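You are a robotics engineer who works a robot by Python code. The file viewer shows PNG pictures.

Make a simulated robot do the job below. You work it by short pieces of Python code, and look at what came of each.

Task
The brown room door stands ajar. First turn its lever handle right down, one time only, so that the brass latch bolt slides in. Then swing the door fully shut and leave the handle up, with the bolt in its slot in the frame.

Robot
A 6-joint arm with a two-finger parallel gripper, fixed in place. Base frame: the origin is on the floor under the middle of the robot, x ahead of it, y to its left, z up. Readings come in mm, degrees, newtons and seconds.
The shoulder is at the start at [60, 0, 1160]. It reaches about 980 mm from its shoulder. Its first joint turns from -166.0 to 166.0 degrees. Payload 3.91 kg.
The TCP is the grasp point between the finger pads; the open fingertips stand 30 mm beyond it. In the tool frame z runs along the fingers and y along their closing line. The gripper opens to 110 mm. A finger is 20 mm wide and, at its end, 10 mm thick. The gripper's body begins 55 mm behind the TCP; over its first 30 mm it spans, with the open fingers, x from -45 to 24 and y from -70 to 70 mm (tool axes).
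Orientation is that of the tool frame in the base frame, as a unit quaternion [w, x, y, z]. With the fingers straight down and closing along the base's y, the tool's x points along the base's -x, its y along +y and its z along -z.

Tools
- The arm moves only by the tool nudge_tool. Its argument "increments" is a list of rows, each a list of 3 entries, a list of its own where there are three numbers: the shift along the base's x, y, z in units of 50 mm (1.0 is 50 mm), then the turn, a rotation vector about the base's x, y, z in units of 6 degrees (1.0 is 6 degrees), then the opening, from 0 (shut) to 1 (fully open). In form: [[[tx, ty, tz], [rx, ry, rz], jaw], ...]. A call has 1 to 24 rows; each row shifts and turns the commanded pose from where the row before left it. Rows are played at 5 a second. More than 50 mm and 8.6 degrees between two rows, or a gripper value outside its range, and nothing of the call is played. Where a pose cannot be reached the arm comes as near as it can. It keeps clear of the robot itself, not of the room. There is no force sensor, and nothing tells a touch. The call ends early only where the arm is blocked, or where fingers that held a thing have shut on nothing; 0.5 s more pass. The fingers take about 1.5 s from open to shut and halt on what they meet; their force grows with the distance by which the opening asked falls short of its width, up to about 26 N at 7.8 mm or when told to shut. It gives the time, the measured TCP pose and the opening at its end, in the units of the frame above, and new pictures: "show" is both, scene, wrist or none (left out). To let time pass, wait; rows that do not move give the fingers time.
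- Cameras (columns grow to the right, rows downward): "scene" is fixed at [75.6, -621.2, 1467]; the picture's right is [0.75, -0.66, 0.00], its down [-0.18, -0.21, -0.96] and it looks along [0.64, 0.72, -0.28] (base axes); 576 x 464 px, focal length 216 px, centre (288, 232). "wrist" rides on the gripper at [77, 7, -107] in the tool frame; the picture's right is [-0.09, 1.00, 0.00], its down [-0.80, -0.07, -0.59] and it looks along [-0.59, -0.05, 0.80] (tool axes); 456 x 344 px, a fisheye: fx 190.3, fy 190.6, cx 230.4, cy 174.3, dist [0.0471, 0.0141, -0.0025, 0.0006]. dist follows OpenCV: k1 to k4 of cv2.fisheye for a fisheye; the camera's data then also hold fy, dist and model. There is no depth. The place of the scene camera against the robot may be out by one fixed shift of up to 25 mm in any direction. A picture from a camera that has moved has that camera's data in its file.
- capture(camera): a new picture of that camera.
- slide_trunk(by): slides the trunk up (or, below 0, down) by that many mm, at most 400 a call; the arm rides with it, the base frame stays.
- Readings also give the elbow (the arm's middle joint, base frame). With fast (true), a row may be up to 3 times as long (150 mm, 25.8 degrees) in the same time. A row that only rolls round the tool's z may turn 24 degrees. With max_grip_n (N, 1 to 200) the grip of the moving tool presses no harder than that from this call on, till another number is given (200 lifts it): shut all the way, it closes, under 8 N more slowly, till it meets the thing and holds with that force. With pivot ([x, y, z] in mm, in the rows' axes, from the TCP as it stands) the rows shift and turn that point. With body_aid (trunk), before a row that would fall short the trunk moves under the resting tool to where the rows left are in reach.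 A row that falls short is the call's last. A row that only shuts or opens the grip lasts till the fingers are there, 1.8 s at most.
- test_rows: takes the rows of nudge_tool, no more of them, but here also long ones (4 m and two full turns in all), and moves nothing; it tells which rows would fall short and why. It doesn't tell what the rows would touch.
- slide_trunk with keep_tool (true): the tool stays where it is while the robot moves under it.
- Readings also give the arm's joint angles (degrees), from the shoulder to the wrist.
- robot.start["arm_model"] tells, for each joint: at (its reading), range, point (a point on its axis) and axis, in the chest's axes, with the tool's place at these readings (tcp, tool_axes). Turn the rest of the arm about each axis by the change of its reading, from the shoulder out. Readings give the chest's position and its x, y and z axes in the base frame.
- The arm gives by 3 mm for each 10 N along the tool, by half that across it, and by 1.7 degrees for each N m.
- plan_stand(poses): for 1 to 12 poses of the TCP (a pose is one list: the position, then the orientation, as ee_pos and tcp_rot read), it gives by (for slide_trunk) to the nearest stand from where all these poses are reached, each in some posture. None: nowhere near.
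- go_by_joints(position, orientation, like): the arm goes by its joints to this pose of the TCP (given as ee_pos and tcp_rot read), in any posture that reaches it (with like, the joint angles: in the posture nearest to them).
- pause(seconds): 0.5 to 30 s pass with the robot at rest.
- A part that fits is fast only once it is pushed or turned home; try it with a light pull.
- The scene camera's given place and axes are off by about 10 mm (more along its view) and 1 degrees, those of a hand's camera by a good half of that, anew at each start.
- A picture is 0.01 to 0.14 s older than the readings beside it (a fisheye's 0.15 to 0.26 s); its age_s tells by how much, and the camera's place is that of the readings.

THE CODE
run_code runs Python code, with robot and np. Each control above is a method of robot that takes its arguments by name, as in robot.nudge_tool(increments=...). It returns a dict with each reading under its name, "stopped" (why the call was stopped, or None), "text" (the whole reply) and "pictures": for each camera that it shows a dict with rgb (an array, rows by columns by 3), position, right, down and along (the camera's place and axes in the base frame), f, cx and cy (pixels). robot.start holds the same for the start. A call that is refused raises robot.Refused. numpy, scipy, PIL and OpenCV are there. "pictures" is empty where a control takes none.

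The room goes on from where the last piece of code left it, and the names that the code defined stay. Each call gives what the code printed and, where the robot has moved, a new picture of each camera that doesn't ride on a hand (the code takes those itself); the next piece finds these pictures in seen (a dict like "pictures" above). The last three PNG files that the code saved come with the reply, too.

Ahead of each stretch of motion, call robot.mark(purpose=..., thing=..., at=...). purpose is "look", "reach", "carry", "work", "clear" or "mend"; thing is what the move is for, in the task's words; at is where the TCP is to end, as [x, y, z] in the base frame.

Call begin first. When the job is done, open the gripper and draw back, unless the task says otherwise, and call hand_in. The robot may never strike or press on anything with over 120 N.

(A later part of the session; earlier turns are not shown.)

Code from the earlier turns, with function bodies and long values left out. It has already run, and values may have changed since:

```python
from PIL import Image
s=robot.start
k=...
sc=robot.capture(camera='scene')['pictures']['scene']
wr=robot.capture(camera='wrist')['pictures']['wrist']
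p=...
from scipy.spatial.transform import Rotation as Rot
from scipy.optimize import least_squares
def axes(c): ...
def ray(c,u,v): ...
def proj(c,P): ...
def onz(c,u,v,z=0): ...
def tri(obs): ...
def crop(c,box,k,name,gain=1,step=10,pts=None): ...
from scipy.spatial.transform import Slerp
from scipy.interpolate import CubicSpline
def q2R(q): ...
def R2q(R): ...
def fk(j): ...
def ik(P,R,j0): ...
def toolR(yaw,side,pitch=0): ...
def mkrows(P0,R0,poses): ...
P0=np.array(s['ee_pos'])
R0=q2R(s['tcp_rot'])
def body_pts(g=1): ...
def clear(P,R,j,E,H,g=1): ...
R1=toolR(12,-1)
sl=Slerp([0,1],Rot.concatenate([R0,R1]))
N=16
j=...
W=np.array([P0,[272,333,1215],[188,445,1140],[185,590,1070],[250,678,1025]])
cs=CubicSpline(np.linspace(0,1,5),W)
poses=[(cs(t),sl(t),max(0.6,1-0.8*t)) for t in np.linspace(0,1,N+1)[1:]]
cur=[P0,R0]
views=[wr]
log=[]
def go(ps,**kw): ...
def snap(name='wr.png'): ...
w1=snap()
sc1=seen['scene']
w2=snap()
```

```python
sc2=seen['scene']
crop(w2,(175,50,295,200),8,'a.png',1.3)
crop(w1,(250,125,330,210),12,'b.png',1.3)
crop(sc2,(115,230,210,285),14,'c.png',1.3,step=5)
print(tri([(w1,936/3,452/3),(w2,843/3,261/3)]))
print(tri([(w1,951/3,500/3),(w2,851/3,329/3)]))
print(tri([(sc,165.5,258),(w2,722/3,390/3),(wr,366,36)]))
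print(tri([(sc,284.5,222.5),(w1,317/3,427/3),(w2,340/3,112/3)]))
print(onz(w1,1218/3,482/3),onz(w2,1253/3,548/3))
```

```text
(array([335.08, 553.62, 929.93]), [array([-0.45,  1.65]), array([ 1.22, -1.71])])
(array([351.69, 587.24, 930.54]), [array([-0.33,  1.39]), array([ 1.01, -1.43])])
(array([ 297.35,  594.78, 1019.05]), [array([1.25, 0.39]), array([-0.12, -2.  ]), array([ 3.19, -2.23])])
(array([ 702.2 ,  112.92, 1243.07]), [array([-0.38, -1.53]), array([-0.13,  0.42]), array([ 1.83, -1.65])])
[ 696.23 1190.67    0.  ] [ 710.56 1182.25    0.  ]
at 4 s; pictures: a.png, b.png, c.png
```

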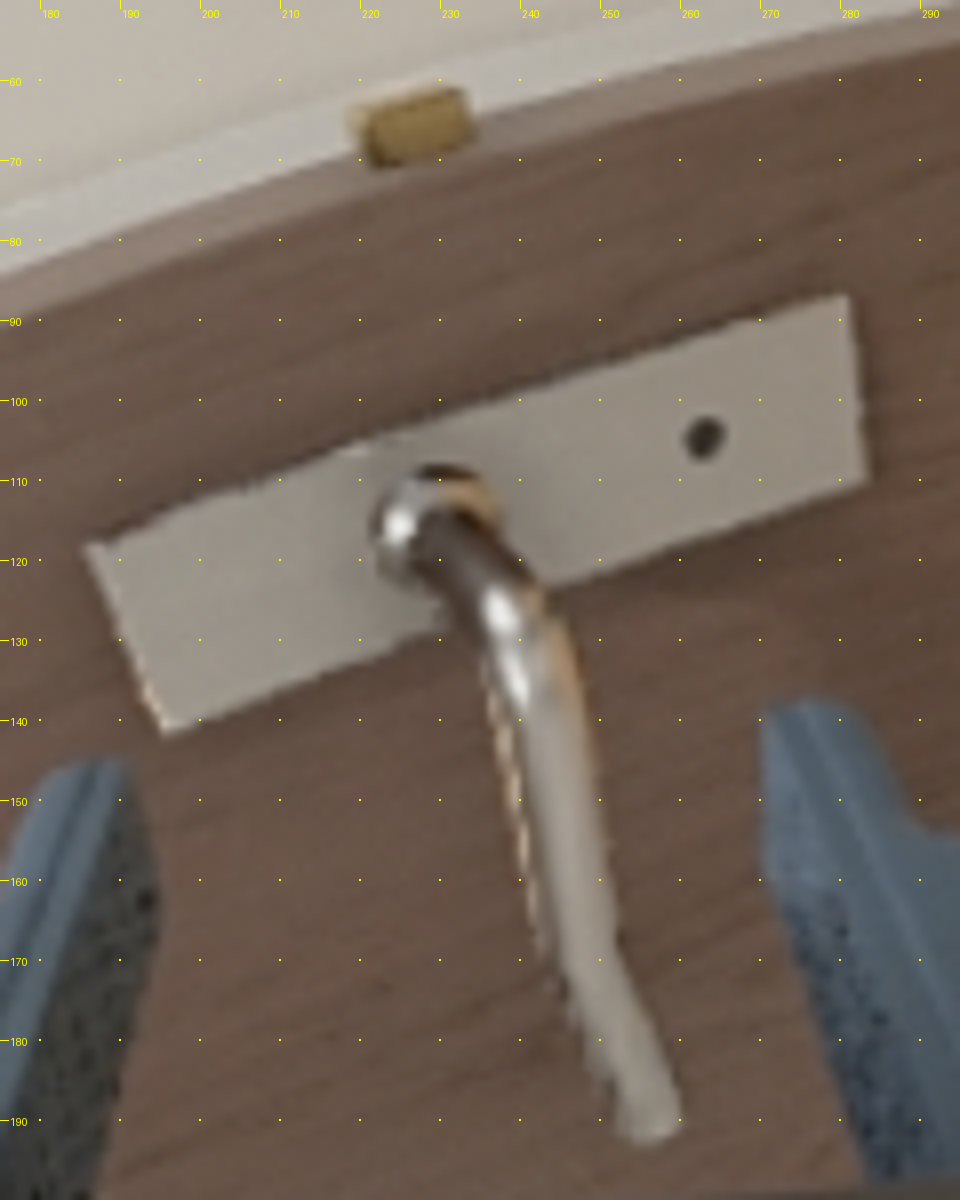

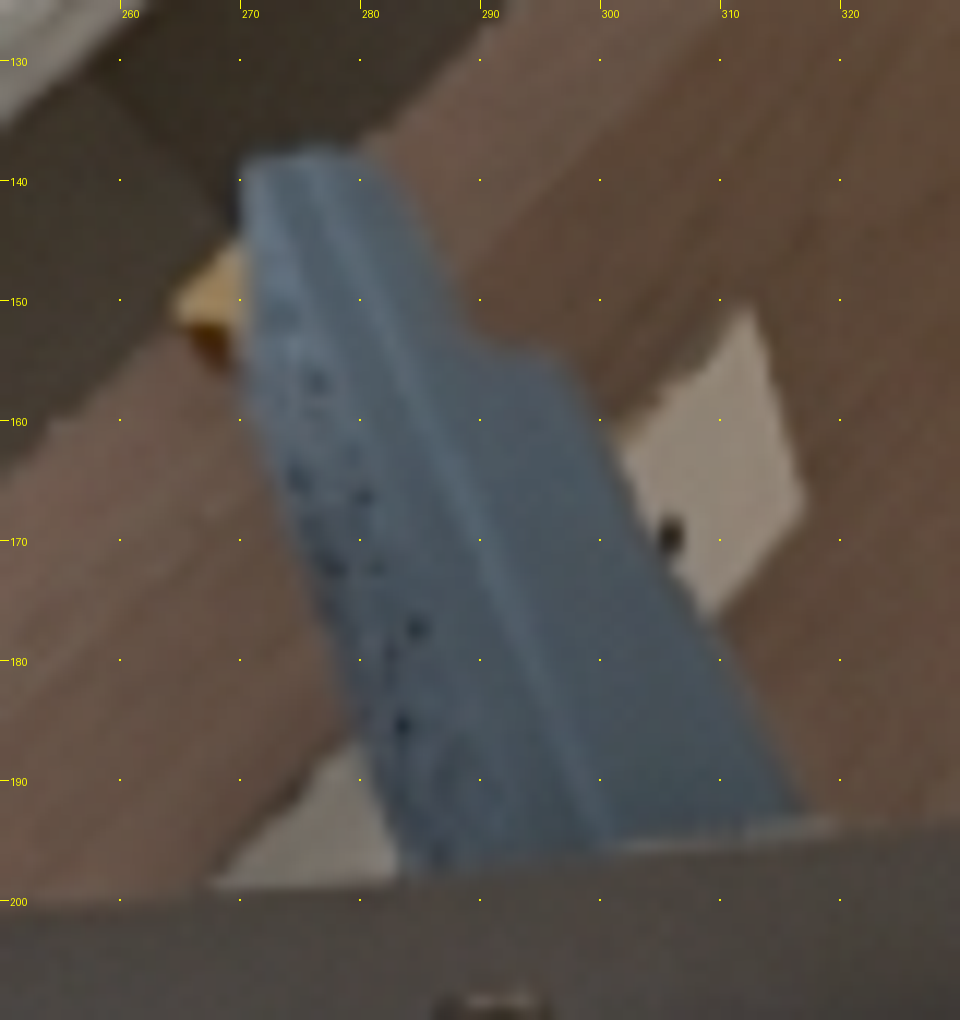

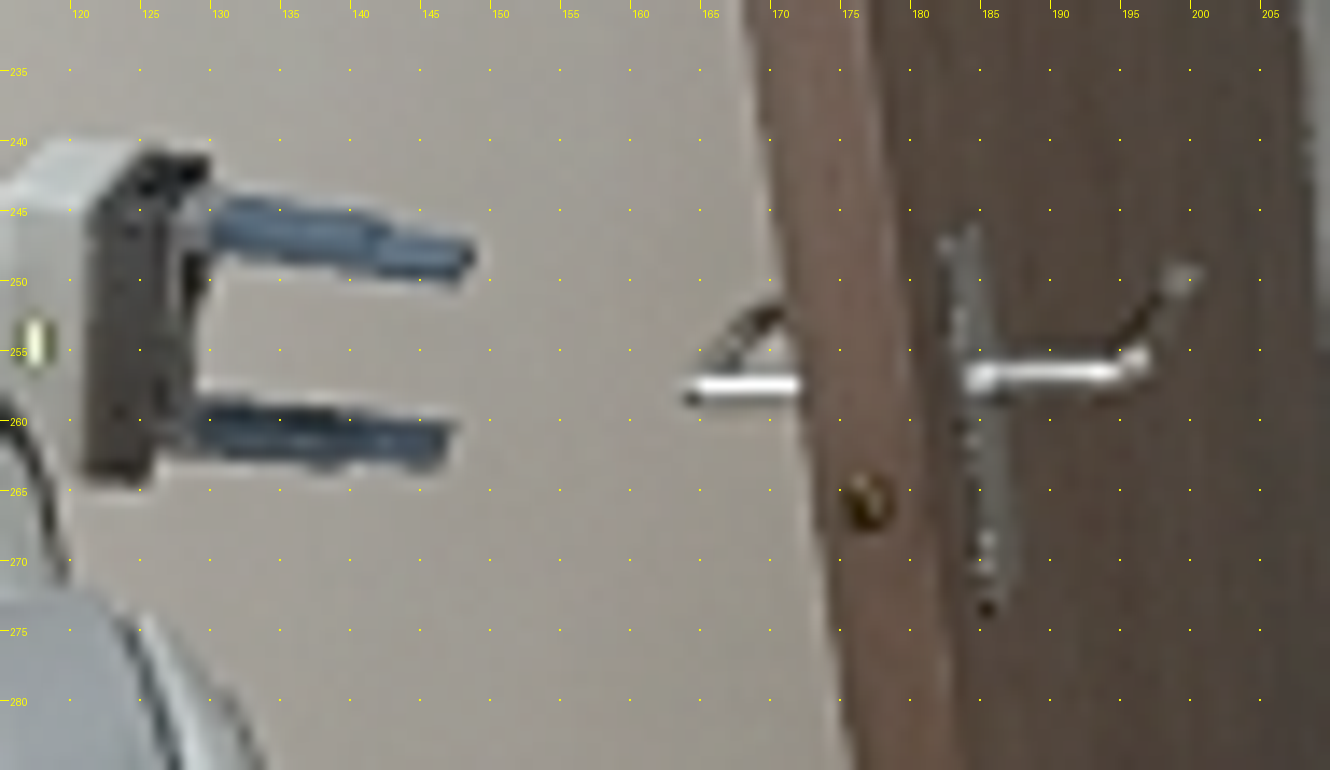

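```python
r=go(poses[13:])
w3=snap()
sc3=robot.capture(camera='scene')['pictures']['scene']
crop(w3,(150,0,310,150),8,'a.png',1.3)
crop(sc3,(115,230,210,285),14,'c.png',1.3,step=5)
```

```text
clock: 4.7
ee_pos: [250.0, 677.6, 1026.5]
tcp_rot: [0.445, -0.445, 0.55, -0.549]
gripper_width: 66.3
joint angles: [-90.8, 77.2, 0.0, 48.3, -82.4, 100.5, 36.3]
elbow: [52.9, 395.6, 1211.3]
joints allow a turn about the tool's z of: [130.0, -200.0]
trunk travel left (down, up): [-585.0, 25.0]
chest position: [-0.3, 1.2, 1159.4]
chest axes: [[1.0, 0.0003, 0.0003], [-0.0003, 1.0, 0.0003], [-0.0003, -0.0003, 1.0]]
stopped None err [ 0.  -0.4  1.5] [0.06 0.05 0.  ]
at 5 s; pictures: scene, wr.png, a.png, c.png
```

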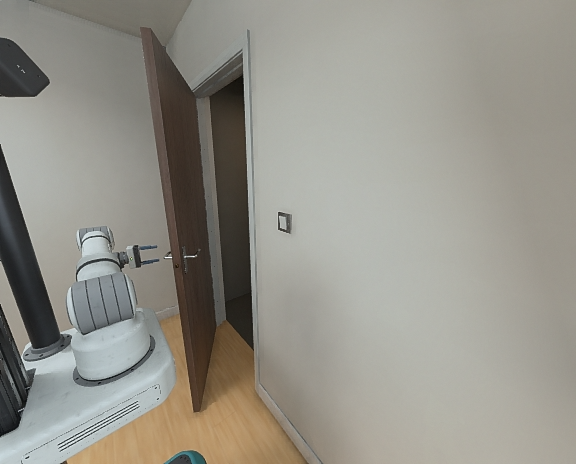

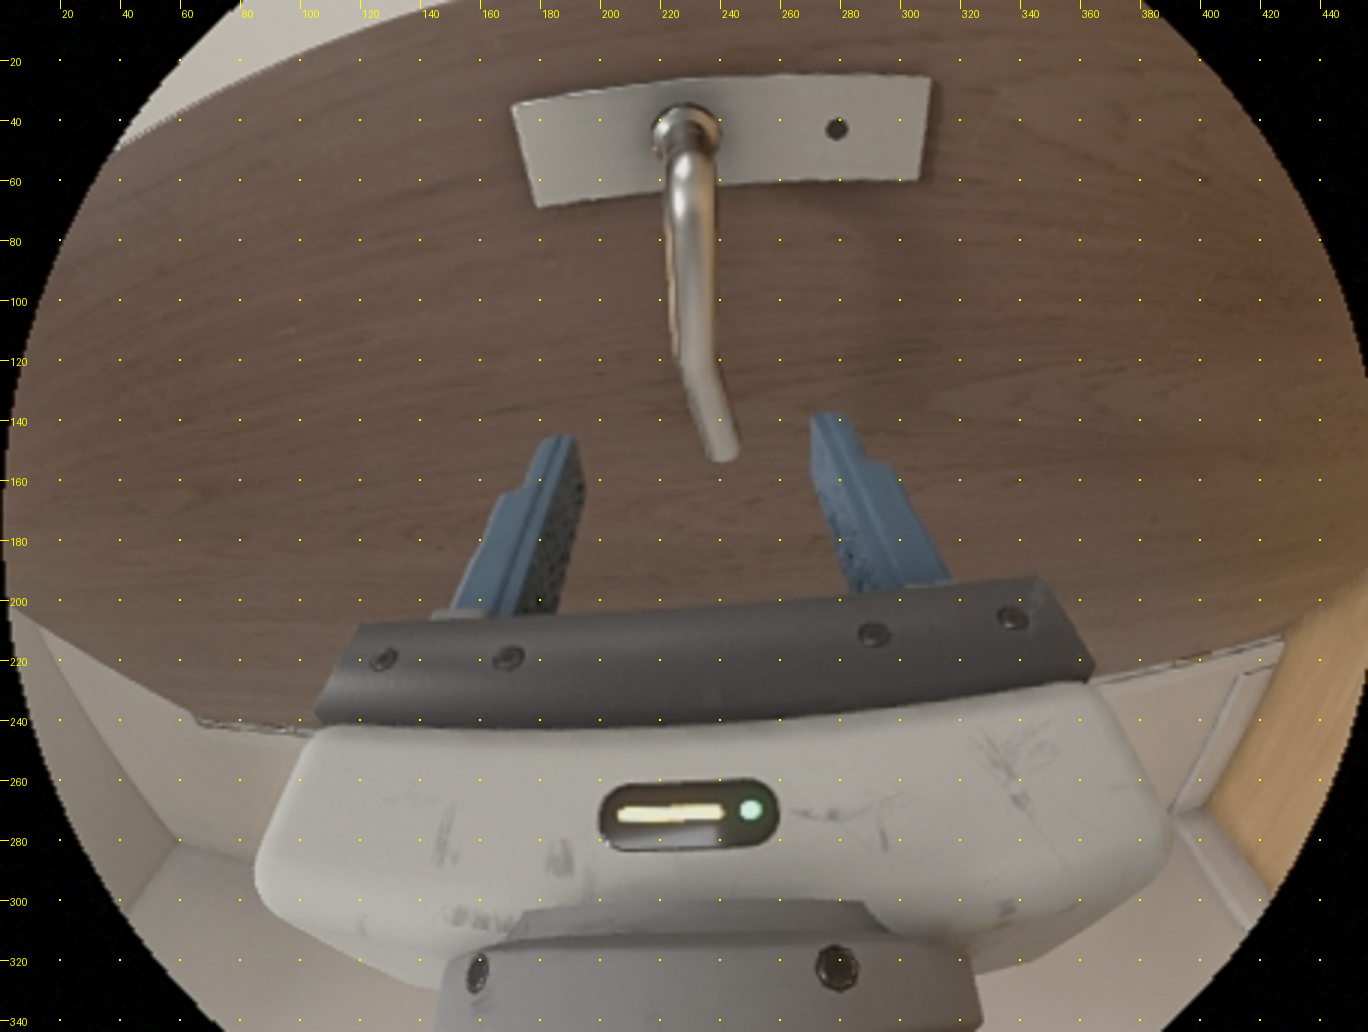

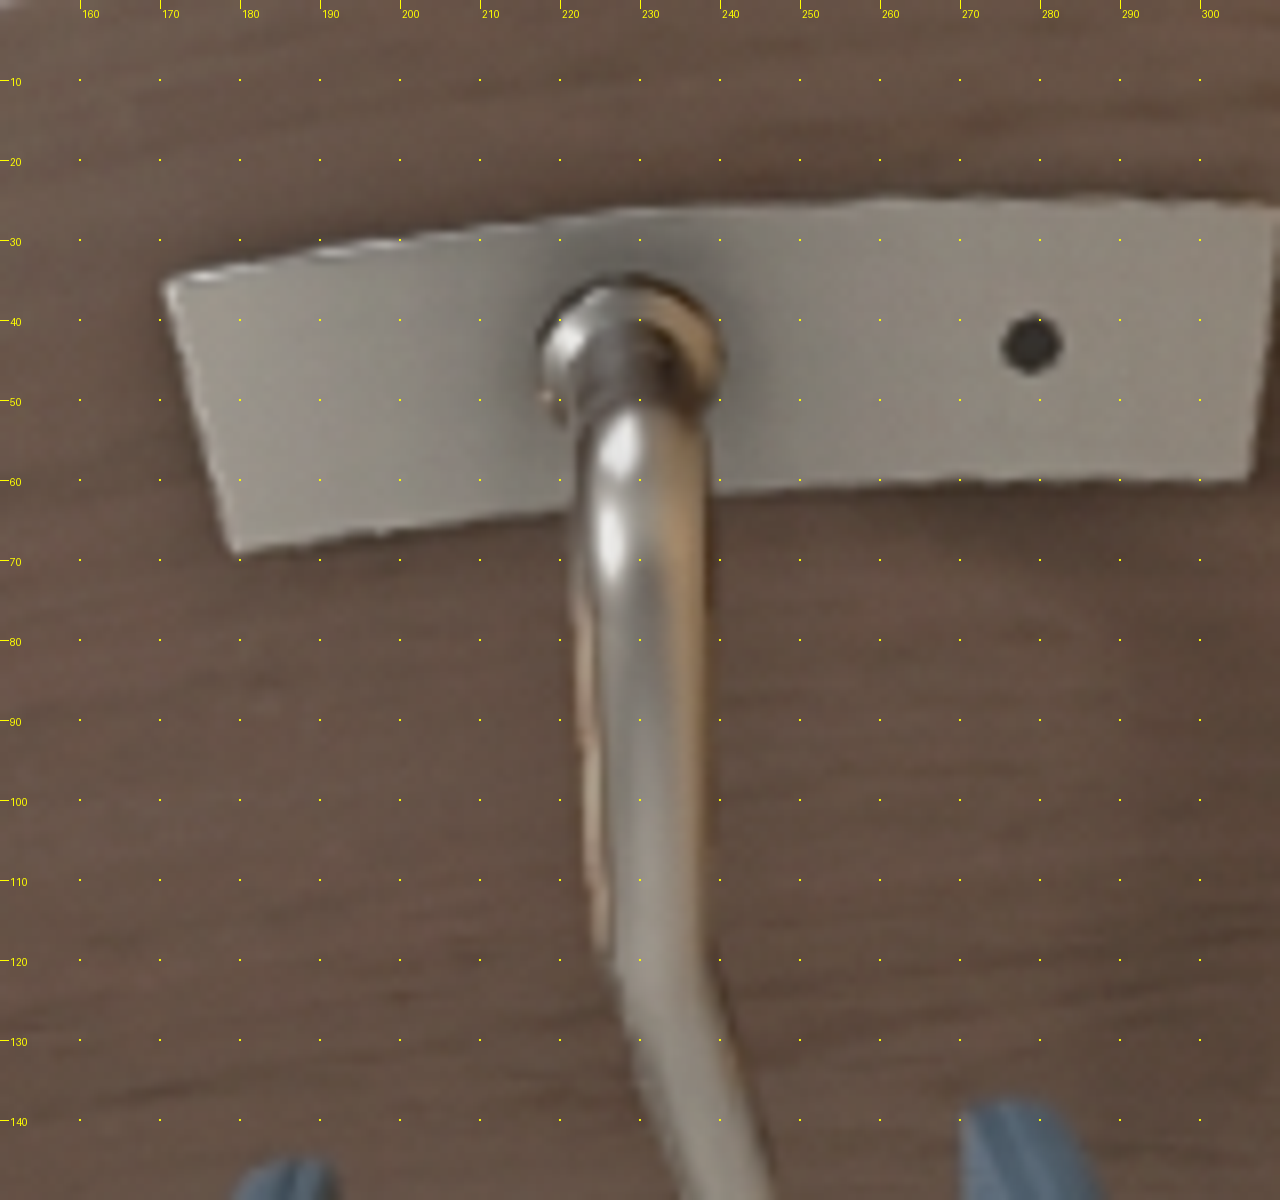

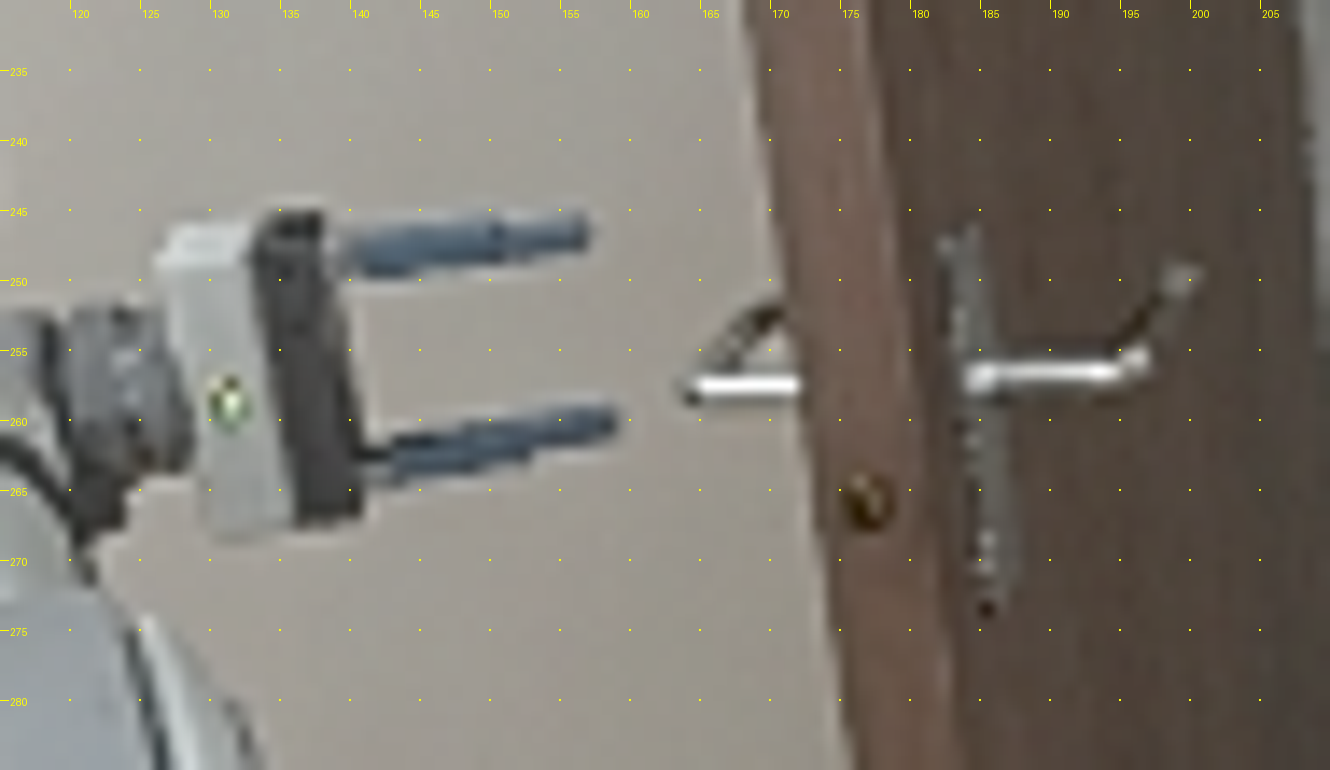

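```python
def multi(items,name,k=10,gain=1.3,cols=3,pts=None):
    ims=[]
    for c,box in items:
        crop(c,box,k,'/tmp/t.bmp',gain,step=5,pts=pts);ims.append(Image.open('/tmp/t.bmp').copy())
    w=max(i.width for i in ims);h=max(i.height for i in ims)
    O=Image.new('RGB',((w+4)*min(cols,len(ims)),(h+4)*((len(ims)+cols-1)//cols)))
    for n,i in enumerate(ims): O.paste(i,((w+4)*(n%cols),(h+4)*(n//cols)))
    O.save(name)
def B(u,v,h=22): return (u-h,v-h,u+h,v+h)
multi([(w1,B(405,172)),(w2,B(408,190)),(w3,B(415,218)),(w2,B(98,318)),(w3,B(78,240)),(w1,B(390,45))],'a.png')
multi([(w1,B(106,142)),(w2,B(113,37)),(sc3,B(284,222)),(w1,B(325,65)),(w2,B(382,32)),(wr,B(238,108))],'b.png')
multi([(sc,B(203,215)),(sc1,B(135,248)),(w1,B(428,210)),(w2,B(414,245)),(w3,B(398,268)),(w3,B(238,140))],'c.png')
```

```text
at 5 s; pictures: a.png, b.png, c.png
```

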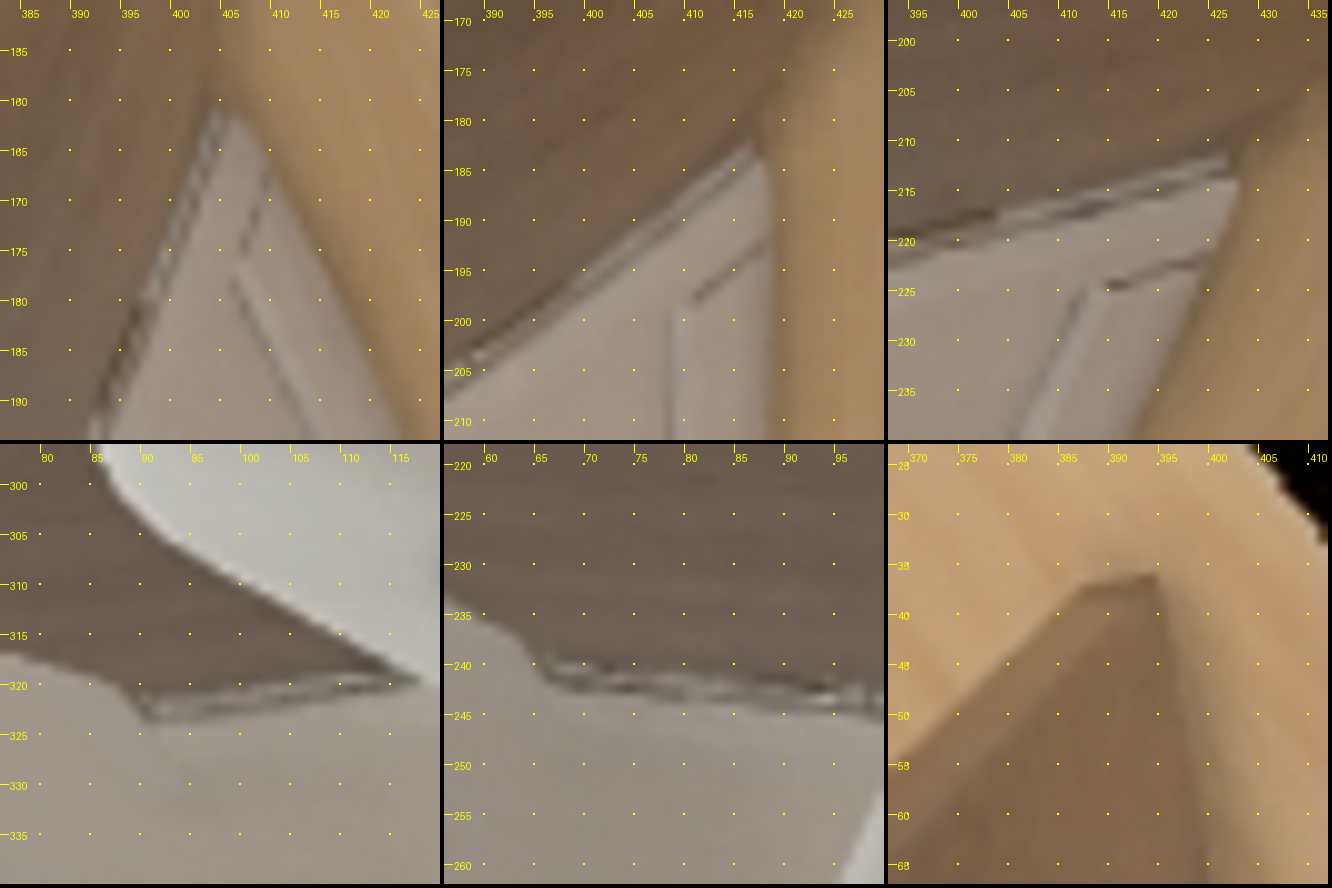

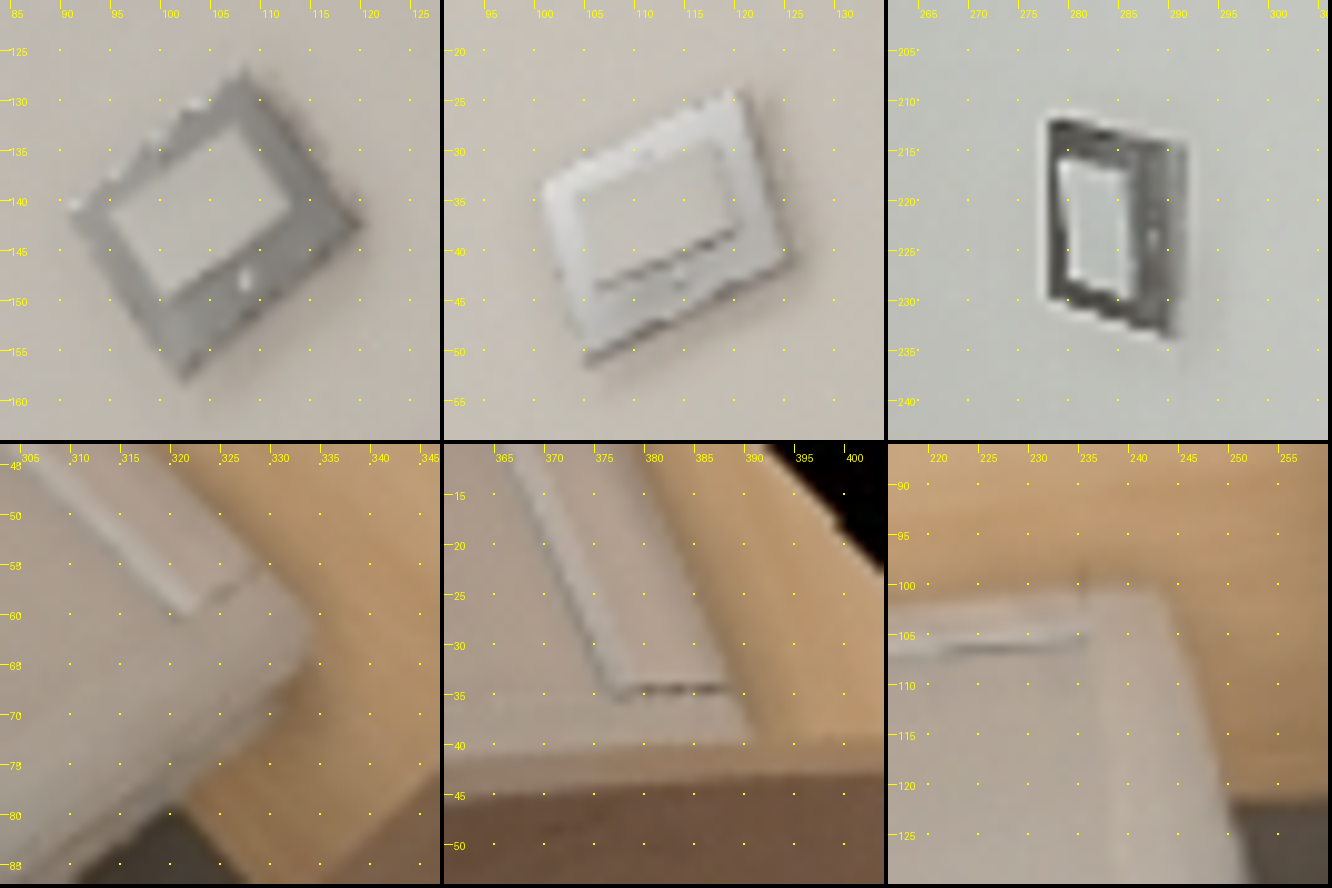

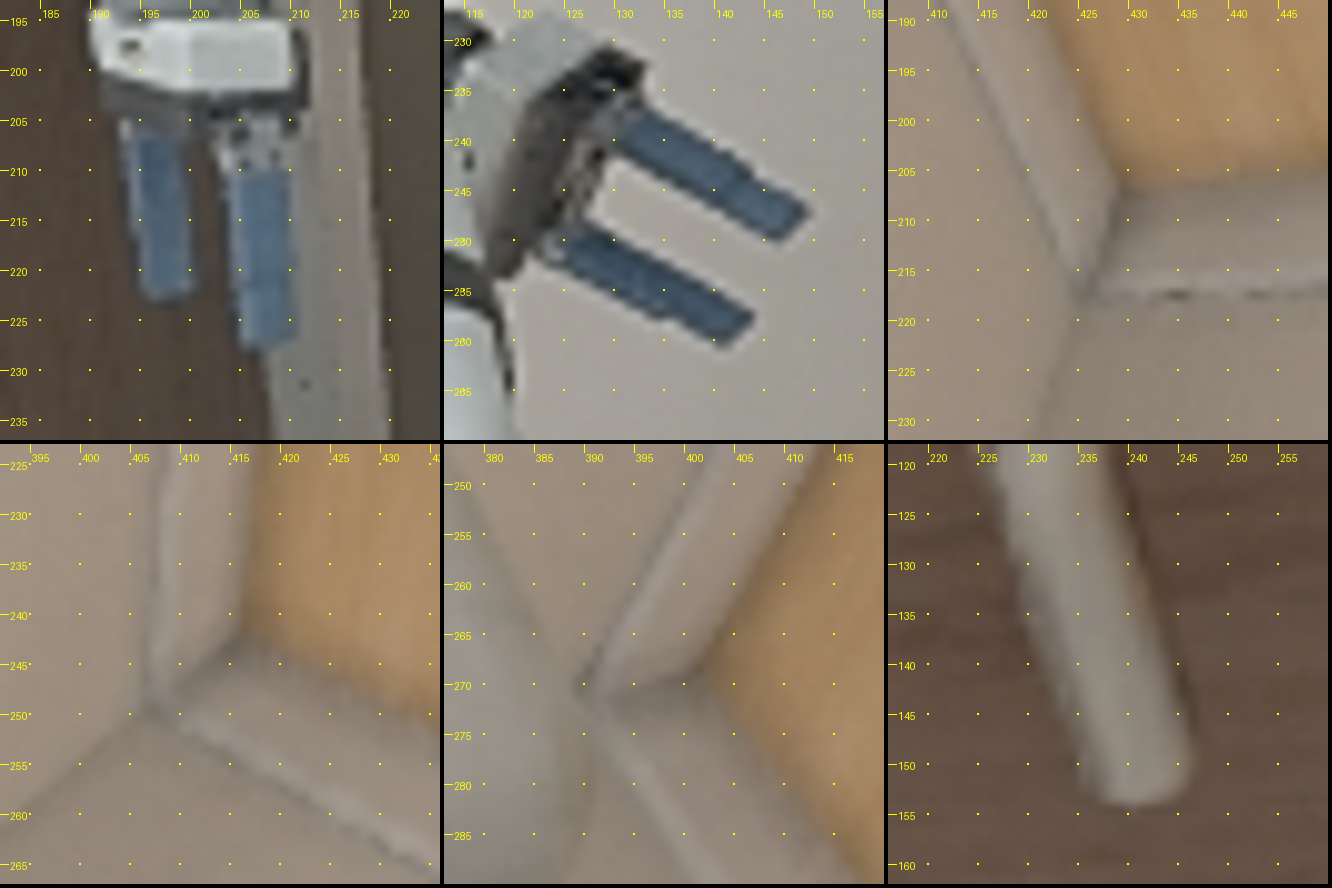

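```python
init=dict(Hx=705,Hy=1180,th=30.5,W=770,T=40,zb=8,zt=2000,a=710,hw=20,pt=1080,pb=930,kz=960,sz=1022,so=52,xs=695,wy=0,y1=340,y2=1250,y3=1900,yc=400,ta=590,tb=50,tz=1015,swx=705,swy=112,swz=1243,swh=40,bz=1010,bl=12)
keys=list(init)
def DP(p,a,b,z,th=None):
    t=np.radians(p['th'] if th is None else th)
    return np.array([p['Hx']-a*np.sin(t)-b*np.cos(t),p['Hy']-a*np.cos(t)+b*np.sin(t),z])
def adj(c,d):
    A=axes(c);A2=A@Rot.from_rotvec(np.radians(d[3:])).as_matrix();o=dict(c)
    o.update(position=c['position']+A@d[:3],right=A2[:,0],down=A2[:,1],along=A2[:,2]);return o
def WP(p,y,z=0): return np.array([p['xs']+np.radians(p['wy'])*(y-800),y,z])
def toolpt(r,v): return np.array(r['ee_pos'])+q2R(r['tcp_rot']).apply(v)
def vline(c,P,u,v):
    d=ray(c,u,v);q=P-c['position'];n=np.array([-q[1],q[0],0]);return c['f']*(d@n)/np.linalg.norm(n)
def res(x,verbose=False):
    p=dict(zip(keys,x));k=len(keys);dw=x[k:k+6];ds=x[k+6:k+12];dv=x[k+12:].reshape(-1,6)
    V=[adj(c,dw+dv[i]) for i,c in enumerate((wr,w1,w2,w3))];S=adj(sc,ds)
    O=[]
    def ob(n,c,P,u,v,sg=.5): O.append((n,(proj(c,P)-[u,v])/sg))
    a,hw=p['a'],p['hw']
    ob('pbo1',V[1],DP(p,a+hw,3,p['pb']),312.3,150.2);ob('pbi1',V[1],DP(p,a-hw,3,p['pb']),317.3,167);ob('k1',V[1],DP(p,a,3,p['kz']),305.9,169.7)
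    for c,L in ((V[2],[(281,86.6),(283.6,110),(185.5,118.4),(195.5,142.3),(263,104.8),(229.3,115.6)]),(V[3],[(310,25.6),(306.3,60),(170.4,35.2),(179,69.1),(279,43),(228.9,44.5)])):
        for n,P,uv in zip(('pbo','pbi','pto','pti','k','sp'),(DP(p,a+hw,3,p['pb']),DP(p,a-hw,3,p['pb']),DP(p,a+hw,3,p['pt']),DP(p,a-hw,3,p['pt']),DP(p,a,3,p['kz']),DP(p,a,6,p['sz'])),L): ob(n,c,P,*uv,.35)
    el=DP(p,a-3,p['so']-3,p['sz'])
    ob('el2',V[2],el,240,129,1.2);ob('el3',V[3],el,230.3,57,2);ob('els',S,el,165.3,257.8,.7);ob('el0',V[0],el,366.5,36.5,1.2)
    el=DP(p,a-3,-p['T']-p['so']+3,p['sz']);ob('fel0',V[0],el,328.5,98.5,1);ob('fels',S,el,195.3,256.5,.7)
    el=DP(p,a,-p['T']-6,p['sz']);ob('fsp0',V[0],el,339.5,76,1);ob('fsps',S,el,185.3,257,.7)
    ob('fp',V[0],DP(p,a+hw,-p['T']-3,p['pb']),314.3,65.2,.7);ob('fp',V[0],DP(p,a+hw,-p['T']-3,p['pt']),349.5,74.2,.7);ob('fp',V[0],DP(p,a-hw,-p['T']-3,p['pt']),364.6,87.6,.7)
    tp=DP(p,p['ta'],p['tb'],p['tz']);ob('tip2',V[2],tp,256.2,190.7,.8);ob('tip3',V[3],tp,241,151.5,.8)
    tp=DP(p,p['ta'],-p['T']-p['tb'],p['tz']);ob('ftip0',V[0],tp,362.7,122.6,1);ob('ftips',S,tp,199.6,249.8,.8)
    # lever bar centre line
    for c,u,v in ((V[3],230.2,80),(V[3],230.6,105),(V[2],244.2,150),(V[2],246.3,162)):
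        A_=DP(p,a,p['so'],p['sz']);B_=DP(p,a-80,p['so'],p['sz']);n=np.cross(A_-c['position'],B_-c['position']);O.append(('bar',np.array([190*ray(c,u,v)@n/np.linalg.norm(n)/1.5])))
    E1=DP(p,p['W'],0,p['zb']);E2=DP(p,p['W'],-p['T'],p['zb']);Hh=DP(p,0,0,p['zb'])
    ob('e1',V[0],E1,255.6,46.4);ob('e2',V[0],E2,254,51);ob('e1',V[1],E1,395,35.9);ob('e2',V[1],E2,387.3,37.2);ob('e1s',S,E1,193.5,411.9);ob('e2s',S,E2,199.8,411.7)
    ob('t1s',S,DP(p,p['W'],0,p['zt']),140,26.6);ob('t2s',S,DP(p,p['W'],-p['T'],p['zt']),150.6,28)
    ob('h1',V[1],Hh,404.3,159.5,.8);ob('h2',V[2],Hh,416.7,181.3,.8);ob('h3',V[3],Hh,427.3,210.7,.8);ob('hs',S,DP(p,0,-p['T'],p['zb']),216.7,327.3,.8)
    ob('ht2',V[2],DP(p,0,0,p['zt']),89.5,321,1);ob('ht3',V[3],DP(p,0,0,p['zt']),65,238.7,1)
    for c,P,u,v in ((V[1],Hh,400,170.5),(V[2],Hh,405,190.2),(V[3],Hh,410,215.2),(V[2],Hh,100,320.3),(V[3],Hh,80,240.5),(V[2],E1,200,81),(V[2],E1,260,62.6),(V[2],E2,200,75.8),(V[2],E2,270,55.9),(V[2],E1,390,43.2),(V[3],E1,100,17),(V[0],E1,340,38),(V[0],E2,340,59),(V[0],E2,390,69.8),(V[1],E1,300,136.7),(V[1],E2,255,160.8),(S,E1,169.3,240),(S,E2,178.4,240)):
        O.append(('vl',np.array([vline(c,P,u,v)/.6])))
    ob('y1',V[0],WP(p,p['y1']),235.6,100.3,.7);ob('y1',V[1],WP(p,p['y1']),329.4,55.2,.7);ob('y1',V[2],WP(p,p['y1']),389,34.4,.7)
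    ob('yc',V[0],WP(p,p['yc']),243,100,1);ob('yc',V[1],WP(p,p['yc']),334.7,61.5,1);ob('ycs',S,WP(p,p['yc']),255.2,389.5,1)
    ob('y2',V[1],WP(p,p['y2']),410.3,166,.8);ob('y2',V[2],WP(p,p['y2']),418.7,191.8,.7);ob('y2',V[3],WP(p,p['y2']),425,222,.7)
    ob('y3',V[1],WP(p,p['y3']),429.5,207,.8);ob('y3',V[2],WP(p,p['y3']),416.3,242.4,.8);ob('y3',V[3],WP(p,p['y3']),401.3,269.3,.8)
    for c,L in ((V[1],[(90.7,141),(108.5,126.8),(120,142.3),(102.3,158)]),(V[2],[(100.3,33.3),(120.3,23.3),(125.7,40.5),(104.8,50.7)]),(S,[(290,214.3),(289.7,233.8),(278,229.8),(278,211.7)])):
        for (sy,sz),uv in zip(((-1,1),(-1,-1),(1,-1),(1,1)),L): ob('sw',c,[p['swx'],p['swy']+sy*p['swh'],p['swz']+sz*p['swh']],*uv,.7)
    for r_,L in ((s,[(207.7,227.2),(198,222.6)]),(log[0],[(147.8,248.4),(142.4,259.2)]),(log[1],[(148.3,248.9),(146.9,261.7)]),(log[2],[(157,246.5),(158.8,260)])):
        for sg,uv in zip((-1,1),L): ob('fing',S,toolpt(r_,[0,sg*(r_['gripper_width']/2+5),30]),*uv,.6)
    ob('fw',V[3],toolpt(log[2],[9,-33.2,30]),191,144.7,2);ob('fw',V[3],toolpt(log[2],[9,33.2,30]),270.3,137.8,2)
    O+=[('pw',dw/[4,4,6,.6,.6,.6]),('ps',ds/[15,15,20,1,1,1]),('pv',(dv/[.6,.6,.6,.12,.12,.12]).ravel()),('zb',np.array([(p['zb']-8)/4,p['wy']/2]))]
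    if verbose:
        for n,o in O:
            if np.abs(o).max()>1.8: print(n,o)
    return np.concatenate([o for n,o in O])
x0=np.r_[[init[k] for k in keys],np.zeros(12+24)]
F=least_squares(res,x0,loss='soft_l1',f_scale=1.5)
sd=np.sqrt(np.diag(np.linalg.inv(F.jac.T@F.jac)))
p=dict(zip(keys,F.x));k=len(keys);dw=F.x[k:k+6];ds=F.x[k+6:k+12]
print({n:(round(float(v),1),round(float(e),1)) for n,v,e in zip(keys,F.x,sd)});print(dw,ds);print(np.sqrt(np.mean(res(F.x,True)**2)))
print('spindle',DP(p,p['a'],p['so'],p['sz']))
V3=adj(w3,dw);V2=adj(w2,dw)
pts=[DP(p,p['a']-d,p['so'],p['sz']) for d in range(0,130,10)]+[DP(p,p['a'],3,p['sz'])]
multi([(V3,(195,25,265,165)),(V2,(205,85,275,205))],'a.png',k=8,pts=pts)
```

```text
Traceback (most recent call last):
  File "code10", line 56, in <module>
    sd=np.sqrt(np.diag(np.linalg.inv(F.jac.T@F.jac)))
                       ~~~~~~~~~~~~~^^^^^^^^^^^^^^^
numpy.linalg.LinAlgError: Singular matrix
at 5 s; pictures: none, as the robot has not moved
```

```python
init.pop('bz');init.pop('bl');keys=list(init)
x0=np.r_[[init[k] for k in keys],np.zeros(12+24)]
F=least_squares(res,x0,loss='soft_l1',f_scale=1.5)
sd=np.sqrt(np.diag(np.linalg.inv(F.jac.T@F.jac)))
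p=dict(zip(keys,F.x));k=len(keys);dw=F.x[k:k+6];ds=F.x[k+6:k+12]
print({n:(round(float(v),1),round(float(e),1)) for n,v,e in zip(keys,F.x,sd)});print(dw,ds);print(np.sqrt(np.mean(res(F.x,True)**2)))
print('spindle',DP(p,p['a'],p['so'],p['sz']))
V3=adj(w3,dw);V2=adj(w2,dw)
pts=[DP(p,p['a']-d,p['so'],p['sz']) for d in range(0,130,10)]+[DP(p,p['a'],3,p['sz'])]
multi([(V3,(195,25,265,165)),(V2,(205,85,275,205))],'a.png',k=8,pts=pts)
```

```text
{'Hx': (693.6, 3.7), 'Hy': (1181.0, 3.6), 'th': (29.9, 0.2), 'W': (767.6, 4.0), 'T': (40.4, 1.0), 'zb': (10.3, 3.7), 'zt': (1989.7, 5.5), 'a': (706.1, 4.0), 'hw': (20.4, 0.2), 'pt': (1078.6, 1.1), 'pb': (929.7, 1.0), 'kz': (963.7, 1.0), 'sz': (1019.1, 1.0), 'so': (55.0, 1.6), 'xs': (685.1, 2.6), 'wy': (-0.3, 0.3), 'y1': (350.1, 3.3), 'y2': (1251.2, 3.9), 'y3': (1642.0, 5.5), 'yc': (402.2, 4.8), 'ta': (587.9, 4.5), 'tb': (52.6, 2.0), 'tz': (1015.5, 1.3), 'swx': (692.6, 2.9), 'swy': (103.0, 2.9), 'swz': (1241.9, 1.6), 'swh': (41.9, 0.7)}
[-2.13  3.65 -7.85  0.59  0.31  0.59] [13.14  9.33 16.27  0.8  -0.7  -0.83]
sp [0.44 3.15]
sp [-0.79  3.76]
el2 [0.48 2.3 ]
el3 [0.15 3.11]
fel0 [ 0.34 -2.03]
bar [2.41]
e2 [-2.18  1.43]
pv [ 0.35  0.08 -0.33 -0.91 -0.23 -0.64 -1.46  0.49  0.12 -0.08 -1.93 -0.19
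 -0.67 -2.39 -0.58  0.7   0.83  2.77  2.21  1.02  0.72  0.4   0.91 -0.39]
0.8234133267310491
spindle [ 294.3   595.99 1019.09]
at 5 s; pictures: a.png
```

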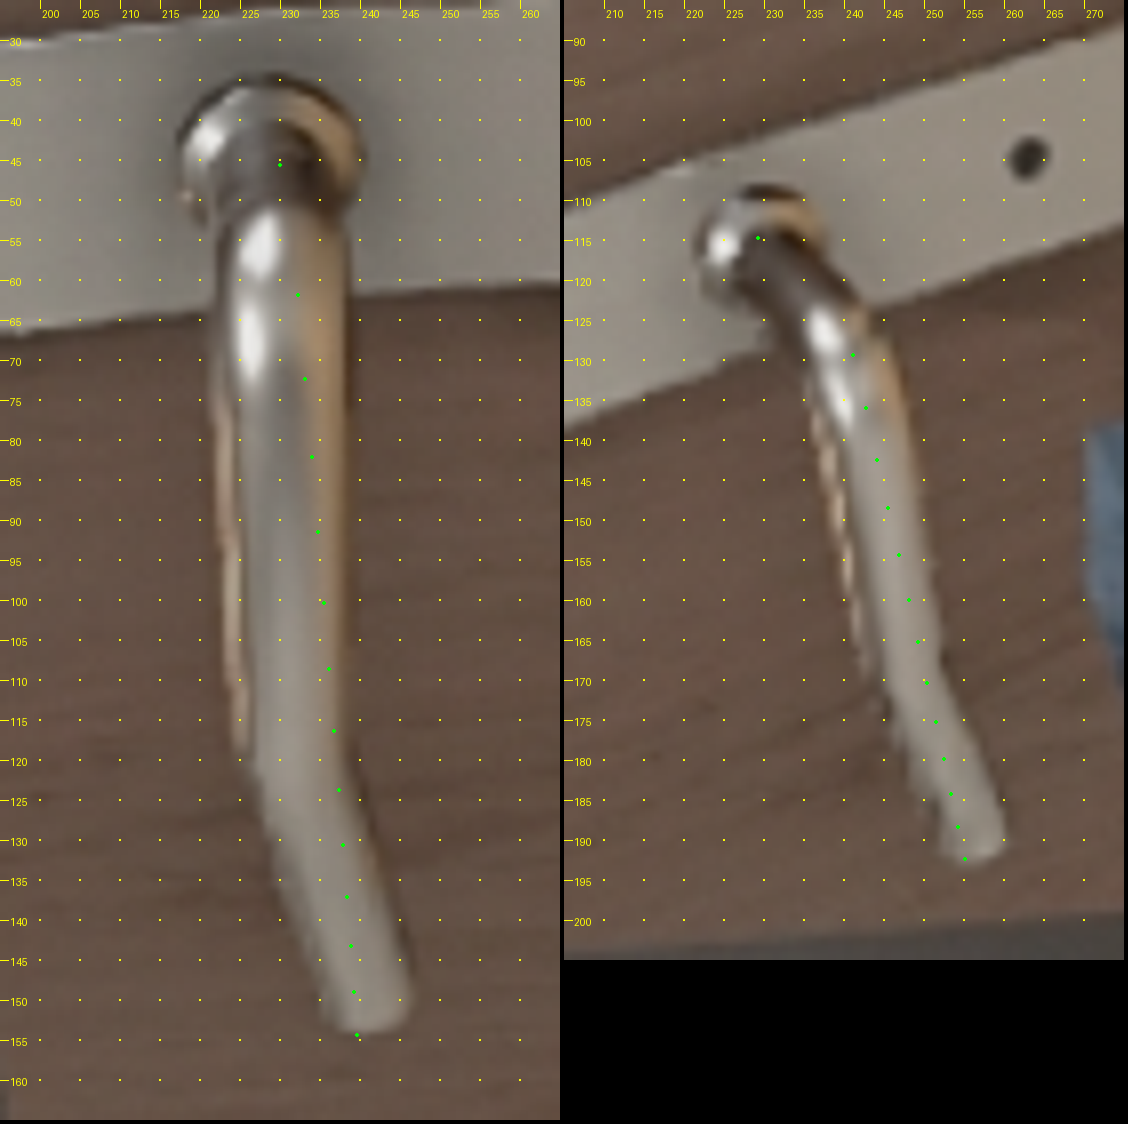

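```python
def res(x,verbose=False):
    p=dict(zip(keys,x));k=len(keys);dw=x[k:k+6];ds=x[k+6:k+12];dv=x[k+12:].reshape(-1,6)
    V=[adj(c,dw+dv[i]) for i,c in enumerate(WV)];S=adj(sc,ds)
    O=[]
    def ob(n,c,P,u,v,sg=.5): O.append((n,(proj(c,P)-[u,v])/sg))
    a,hw=p['a'],p['hw']
    ob('pbo1',V[1],DP(p,a+hw,3,p['pb']),312.3,150.2);ob('pbi1',V[1],DP(p,a-hw,3,p['pb']),317.3,167);ob('k1',V[1],DP(p,a,3,p['kz']),305.9,169.7)
    for i,L in PL:
        for n,P,uv in zip(('pbo','pbi','pto','pti','k','sp'),(DP(p,a+hw,3,p['pb']),DP(p,a-hw,3,p['pb']),DP(p,a+hw,3,p['pt']),DP(p,a-hw,3,p['pt']),DP(p,a,3,p['kz']),DP(p,a,4,p['sz'])),L):
            if uv: ob(n,V[i],P,*uv,.7 if n=='sp' else .35)
    el=DP(p,a-1,p['so']-5,p['sz'])
    ob('el2',V[2],el,240,129,2);ob('els',S,el,165.3,257.8,.7);ob('el0',V[0],el,366.5,36.5,1.5)
    el=DP(p,a-3,-p['T']-p['so']+3,p['sz']);ob('fel0',V[0],el,328.5,98.5,1.5);ob('fels',S,el,195.3,256.5,.7)
    el=DP(p,a,-p['T']-6,p['sz']);ob('fsp0',V[0],el,339.5,76,1);ob('fsps',S,el,185.3,257,.7)
    ob('fp',V[0],DP(p,a+hw,-p['T']-3,p['pb']),314.3,65.2,.7);ob('fp',V[0],DP(p,a+hw,-p['T']-3,p['pt']),349.5,74.2,.7);ob('fp',V[0],DP(p,a-hw,-p['T']-3,p['pt']),364.6,87.6,.7)
    tp=DP(p,p['ta'],p['tb'],p['tz']);ob('tip2',V[2],tp,256.2,190.7,.8);ob('tip3',V[3],tp,241,151.5,.8)
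    tp=DP(p,p['ta'],-p['T']-p['tb'],p['tz']);ob('ftip0',V[0],tp,362.7,122.6,1);ob('ftips',S,tp,199.6,249.8,.8)
    for c,u,v in ((V[3],230.2,80),(V[3],230.6,105),(V[2],244.2,150),(V[2],246.3,162)):
        A_=DP(p,a,p['so'],p['sz']);B_=DP(p,a-70,p['so'],p['sz']+p['rise']);n=np.cross(A_-c['position'],B_-c['position']);O.append(('bar',np.array([190*ray(c,u,v)@n/np.linalg.norm(n)/.6])))
    E1=DP(p,p['W'],0,p['zb']);E2=DP(p,p['W'],-p['T'],p['zb']);Hh=DP(p,0,0,p['zb'])
    ob('e1',V[0],E1,255.6,46.4);ob('e2',V[0],E2,254,51);ob('e1',V[1],E1,395,35.9);ob('e2',V[1],E2,387.3,37.2);ob('e1s',S,E1,193.5,411.9);ob('e2s',S,E2,199.8,411.7)
    ob('t1s',S,DP(p,p['W'],0,p['zt']),140,26.6);ob('t2s',S,DP(p,p['W'],-p['T'],p['zt']),150.6,28)
    ob('h1',V[1],Hh,404.3,159.5,.8);ob('h2',V[2],Hh,416.7,181.3,.8);ob('h3',V[3],Hh,427.3,210.7,.8);ob('hs',S,DP(p,0,-p['T'],p['zb']),216.7,327.3,.8)
    ob('ht2',V[2],DP(p,0,0,p['zt']),89.5,321,1);ob('ht3',V[3],DP(p,0,0,p['zt']),65,238.7,1)
    for c,P,u,v in ((V[1],Hh,400,170.5),(V[2],Hh,405,190.2),(V[3],Hh,410,215.2),(V[2],Hh,100,320.3),(V[3],Hh,80,240.5),(V[2],E1,200,81),(V[2],E1,260,62.6),(V[2],E2,200,75.8),(V[2],E2,270,55.9),(V[2],E1,390,43.2),(V[3],E1,100,17),(V[0],E1,340,38),(V[0],E2,340,59),(V[0],E2,390,69.8),(V[1],E1,300,136.7),(V[1],E2,255,160.8),(S,E1,169.3,240),(S,E2,178.4,240)):
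        O.append(('vl',np.array([vline(c,P,u,v)/.6])))
    ob('y1',V[0],WP(p,p['y1']),235.6,100.3,.7);ob('y1',V[1],WP(p,p['y1']),329.4,55.2,.7);ob('y1',V[2],WP(p,p['y1']),389,34.4,.7)
    ob('yc',V[0],WP(p,p['yc']),243,100,1);ob('yc',V[1],WP(p,p['yc']),334.7,61.5,1);ob('ycs',S,WP(p,p['yc']),255.2,389.5,1)
    ob('y2',V[1],WP(p,p['y2']),410.3,166,.8);ob('y2',V[2],WP(p,p['y2']),418.7,191.8,.7);ob('y2',V[3],WP(p,p['y2']),425,222,.7)
    ob('y3',V[1],WP(p,p['y3']),429.5,207,.8);ob('y3',V[2],WP(p,p['y3']),416.3,242.4,.8);ob('y3',V[3],WP(p,p['y3']),401.3,269.3,.8)
    for c,L in ((V[1],[(90.7,141),(108.5,126.8),(120,142.3),(102.3,158)]),(V[2],[(100.3,33.3),(120.3,23.3),(125.7,40.5),(104.8,50.7)]),(S,[(290,214.3),(289.7,233.8),(278,229.8),(278,211.7)])):
        for (sy,sz),uv in zip(((-1,1),(-1,-1),(1,-1),(1,1)),L): ob('sw',c,[p['swx'],p['swy']+sy*p['swh'],p['swz']+sz*p['swh']],*uv,.7)
    for r_,L in ((s,[(207.7,227.2),(198,222.6)]),(log[0],[(147.8,248.4),(142.4,259.2)]),(log[1],[(148.3,248.9),(146.9,261.7)]),(log[2],[(157,246.5),(158.8,260)])):
        for sg,uv in zip((-1,1),L): ob('fing',S,toolpt(r_,[0,sg*(r_['gripper_width']/2+5),30]),*uv,.6)
    ob('fw',V[3],toolpt(log[2],[9,-33.2,30]),191,144.7,2);ob('fw',V[3],toolpt(log[2],[9,33.2,30]),270.3,137.8,2)
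    O+=[('pw',dw/[4,4,6,.6,.6,.6]),('ps',ds/[15,15,20,1,1,1]),('pv',(dv/[1,1,1,.2,.2,.2]).ravel()),('zb',np.array([(p['zb']-8)/4,p['wy']/2]))]
    if verbose:
        for n,o in O:
            if np.abs(o).max()>1.8: print(n,o)
    return np.concatenate([o for n,o in O])
WV=[wr,w1,w2,w3]
PL=[(2,[(281,86.6),(283.6,110),(185.5,118.4),(195.5,142.3),(263,104.8),(229.3,115.6)]),(3,[(310,25.6),(306.3,60),(170.4,35.2),(179,69.1),(279,43),(228.9,44.5)])]
init['rise']=4;keys=list(init)
def fit():
    global p,dw,ds,dv,F
    x0=np.r_[[init[k] for k in keys],np.zeros(12+6*len(WV))]
    F=least_squares(res,x0,loss='soft_l1',f_scale=1.5)
    sd=np.sqrt(np.diag(np.linalg.inv(F.jac.T@F.jac)))
    p=dict(zip(keys,F.x));k=len(keys);dw=F.x[k:k+6];ds=F.x[k+6:k+12];dv=F.x[k+12:].reshape(-1,6)
    print({n:(round(float(v),1),round(float(e),1)) for n,v,e in zip(keys,F.x,sd)});print(dw,ds);print(np.sqrt(np.mean(res(F.x,True)**2)))
    print('spindle',DP(p,p['a'],p['so'],p['sz']),'grasp',DP(p,p['a']-70,p['so'],p['sz']+p['rise']))
fit()
G=DP(p,p['a']-70,p['so']+2,p['sz']+p['rise']-1)
def held(phi,th,H=None,G_=None,R_=None):
    G_=G if G_ is None else G_;R_=R1 if R_ is None else R_
    H=np.array([p['Hx']-3,p['Hy']+2,0]) if H is None else H
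    t=np.radians(p['th']);n=np.array([-np.cos(t),np.sin(t),0]);Sp=DP(p,p['a'],p['so'],p['sz'])
    Ra=Rot.from_rotvec(n*np.radians(phi));Rz=Rot.from_euler('z',p['th']-th,degrees=True)
    return H+Rz.apply(Sp+Ra.apply(G_-Sp)-H),Rz*Ra*R_
ps=[(G,R1,.6)]+[(*held(f,p['th']),0) for f in (10,20,30,40,50)]+[(*held(50,t),0) for t in (25,20,15,10,5,0,-1)]+[(*held(f,0),0) for f in (40,20,0)]
j=np.array(r['joint angles'])
for P,R,g in ps:
    j=ik(P,R,j);print(P,j)
print(robot.test_rows(increments=mkrows(cur[0],cur[1],ps))['text'])
```

```text
{'Hx': (695.5, 4.0), 'Hy': (1180.0, 3.7), 'th': (30.0, 0.2), 'W': (768.5, 3.9), 'T': (39.7, 1.0), 'zb': (9.6, 3.6), 'zt': (1991.3, 5.5), 'a': (706.6, 3.9), 'hw': (20.5, 0.2), 'pt': (1078.8, 1.1), 'pb': (929.4, 1.1), 'kz': (963.6, 1.0), 'sz': (1019.0, 1.1), 'so': (57.8, 1.6), 'xs': (685.6, 2.7), 'wy': (-0.2, 0.3), 'y1': (348.7, 3.5), 'y2': (1250.1, 4.0), 'y3': (1641.0, 5.5), 'yc': (400.2, 5.0), 'ta': (587.9, 4.5), 'tb': (52.5, 2.0), 'tz': (1015.5, 1.3), 'swx': (692.5, 3.1), 'swy': (100.8, 3.3), 'swz': (1242.1, 1.7), 'swh': (42.0, 0.7), 'rise': (5.9, 1.2)}
[-2.38  3.57 -8.15  0.66  0.26  0.59] [13.38  9.95 13.35  0.82 -0.64 -0.8 ]
e2 [-1.81  1.04]
pv [ 0.49  0.19 -0.5  -1.18 -0.2  -0.71 -1.41  0.46  0.08  0.1  -1.19  0.04
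 -0.79 -1.8  -0.41  0.42  0.75  1.96  1.69  0.82  0.68  0.81  0.66 -0.33]
0.5806745369215649
spindle [ 292.57  596.69 1019.01] grasp [ 327.53  657.33 1024.87]
[ 325.8   658.33 1023.87] [-84.67  74.32   0.    55.47 -85.71  95.11  39.96]
[ 325.69  658.14 1011.64] [-84.65  74.58   0.    55.11 -83.21  93.32  30.53]
[324.52 656.11 999.63] [-84.63  74.81   0.    54.83 -80.45  91.98  21.1 ]
[322.33 652.31 988.22] [-84.62  75.02  -0.    54.62 -77.5   91.1   11.66]
[319.18 646.85 977.74] [-84.62  75.19   0.    54.5  -74.44  90.71   2.25]
[315.17 639.9  968.51] [-84.63  75.32  -0.    54.47 -71.36  90.82  -7.13]
[363.51 609.27 968.51] [-80.49  69.3   -0.    68.56 -78.04  82.35  -1.09]
[414.67 582.77 968.51] [-75.54  65.55  -0.    77.77 -86.64  75.36   3.54]
[467.96 560.83 968.51] [-69.91  63.34  -0.    83.4  -96.5   69.37   7.29]
[522.95 543.62 968.51] [ -63.84   62.39    0.     85.89 -107.02   63.87   10.24]
[579.23 531.27 968.51] [ -57.66   62.59   -0.     85.36 -117.59   58.28   12.46]
[636.37 523.87 968.51] [ -51.71   63.97   -0.     81.77 -127.73   52.06   14.14]
[647.87 522.99 968.51] [ -50.58   64.39   -0.     80.68 -129.67   50.69   14.44]
[636.37 531.9  977.74] [ -51.73   63.82    0.     81.81 -131.3    53.04   25.75]
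[636.37 542.59 999.63] [ -51.71   63.47    0.     82.03 -137.25   56.64   48.15]
[ 636.37  545.15 1023.87] [ -51.64   63.07    0.     82.42 -141.04   61.85   69.12]
every row is in reach
at 5 s; pictures: scene
```

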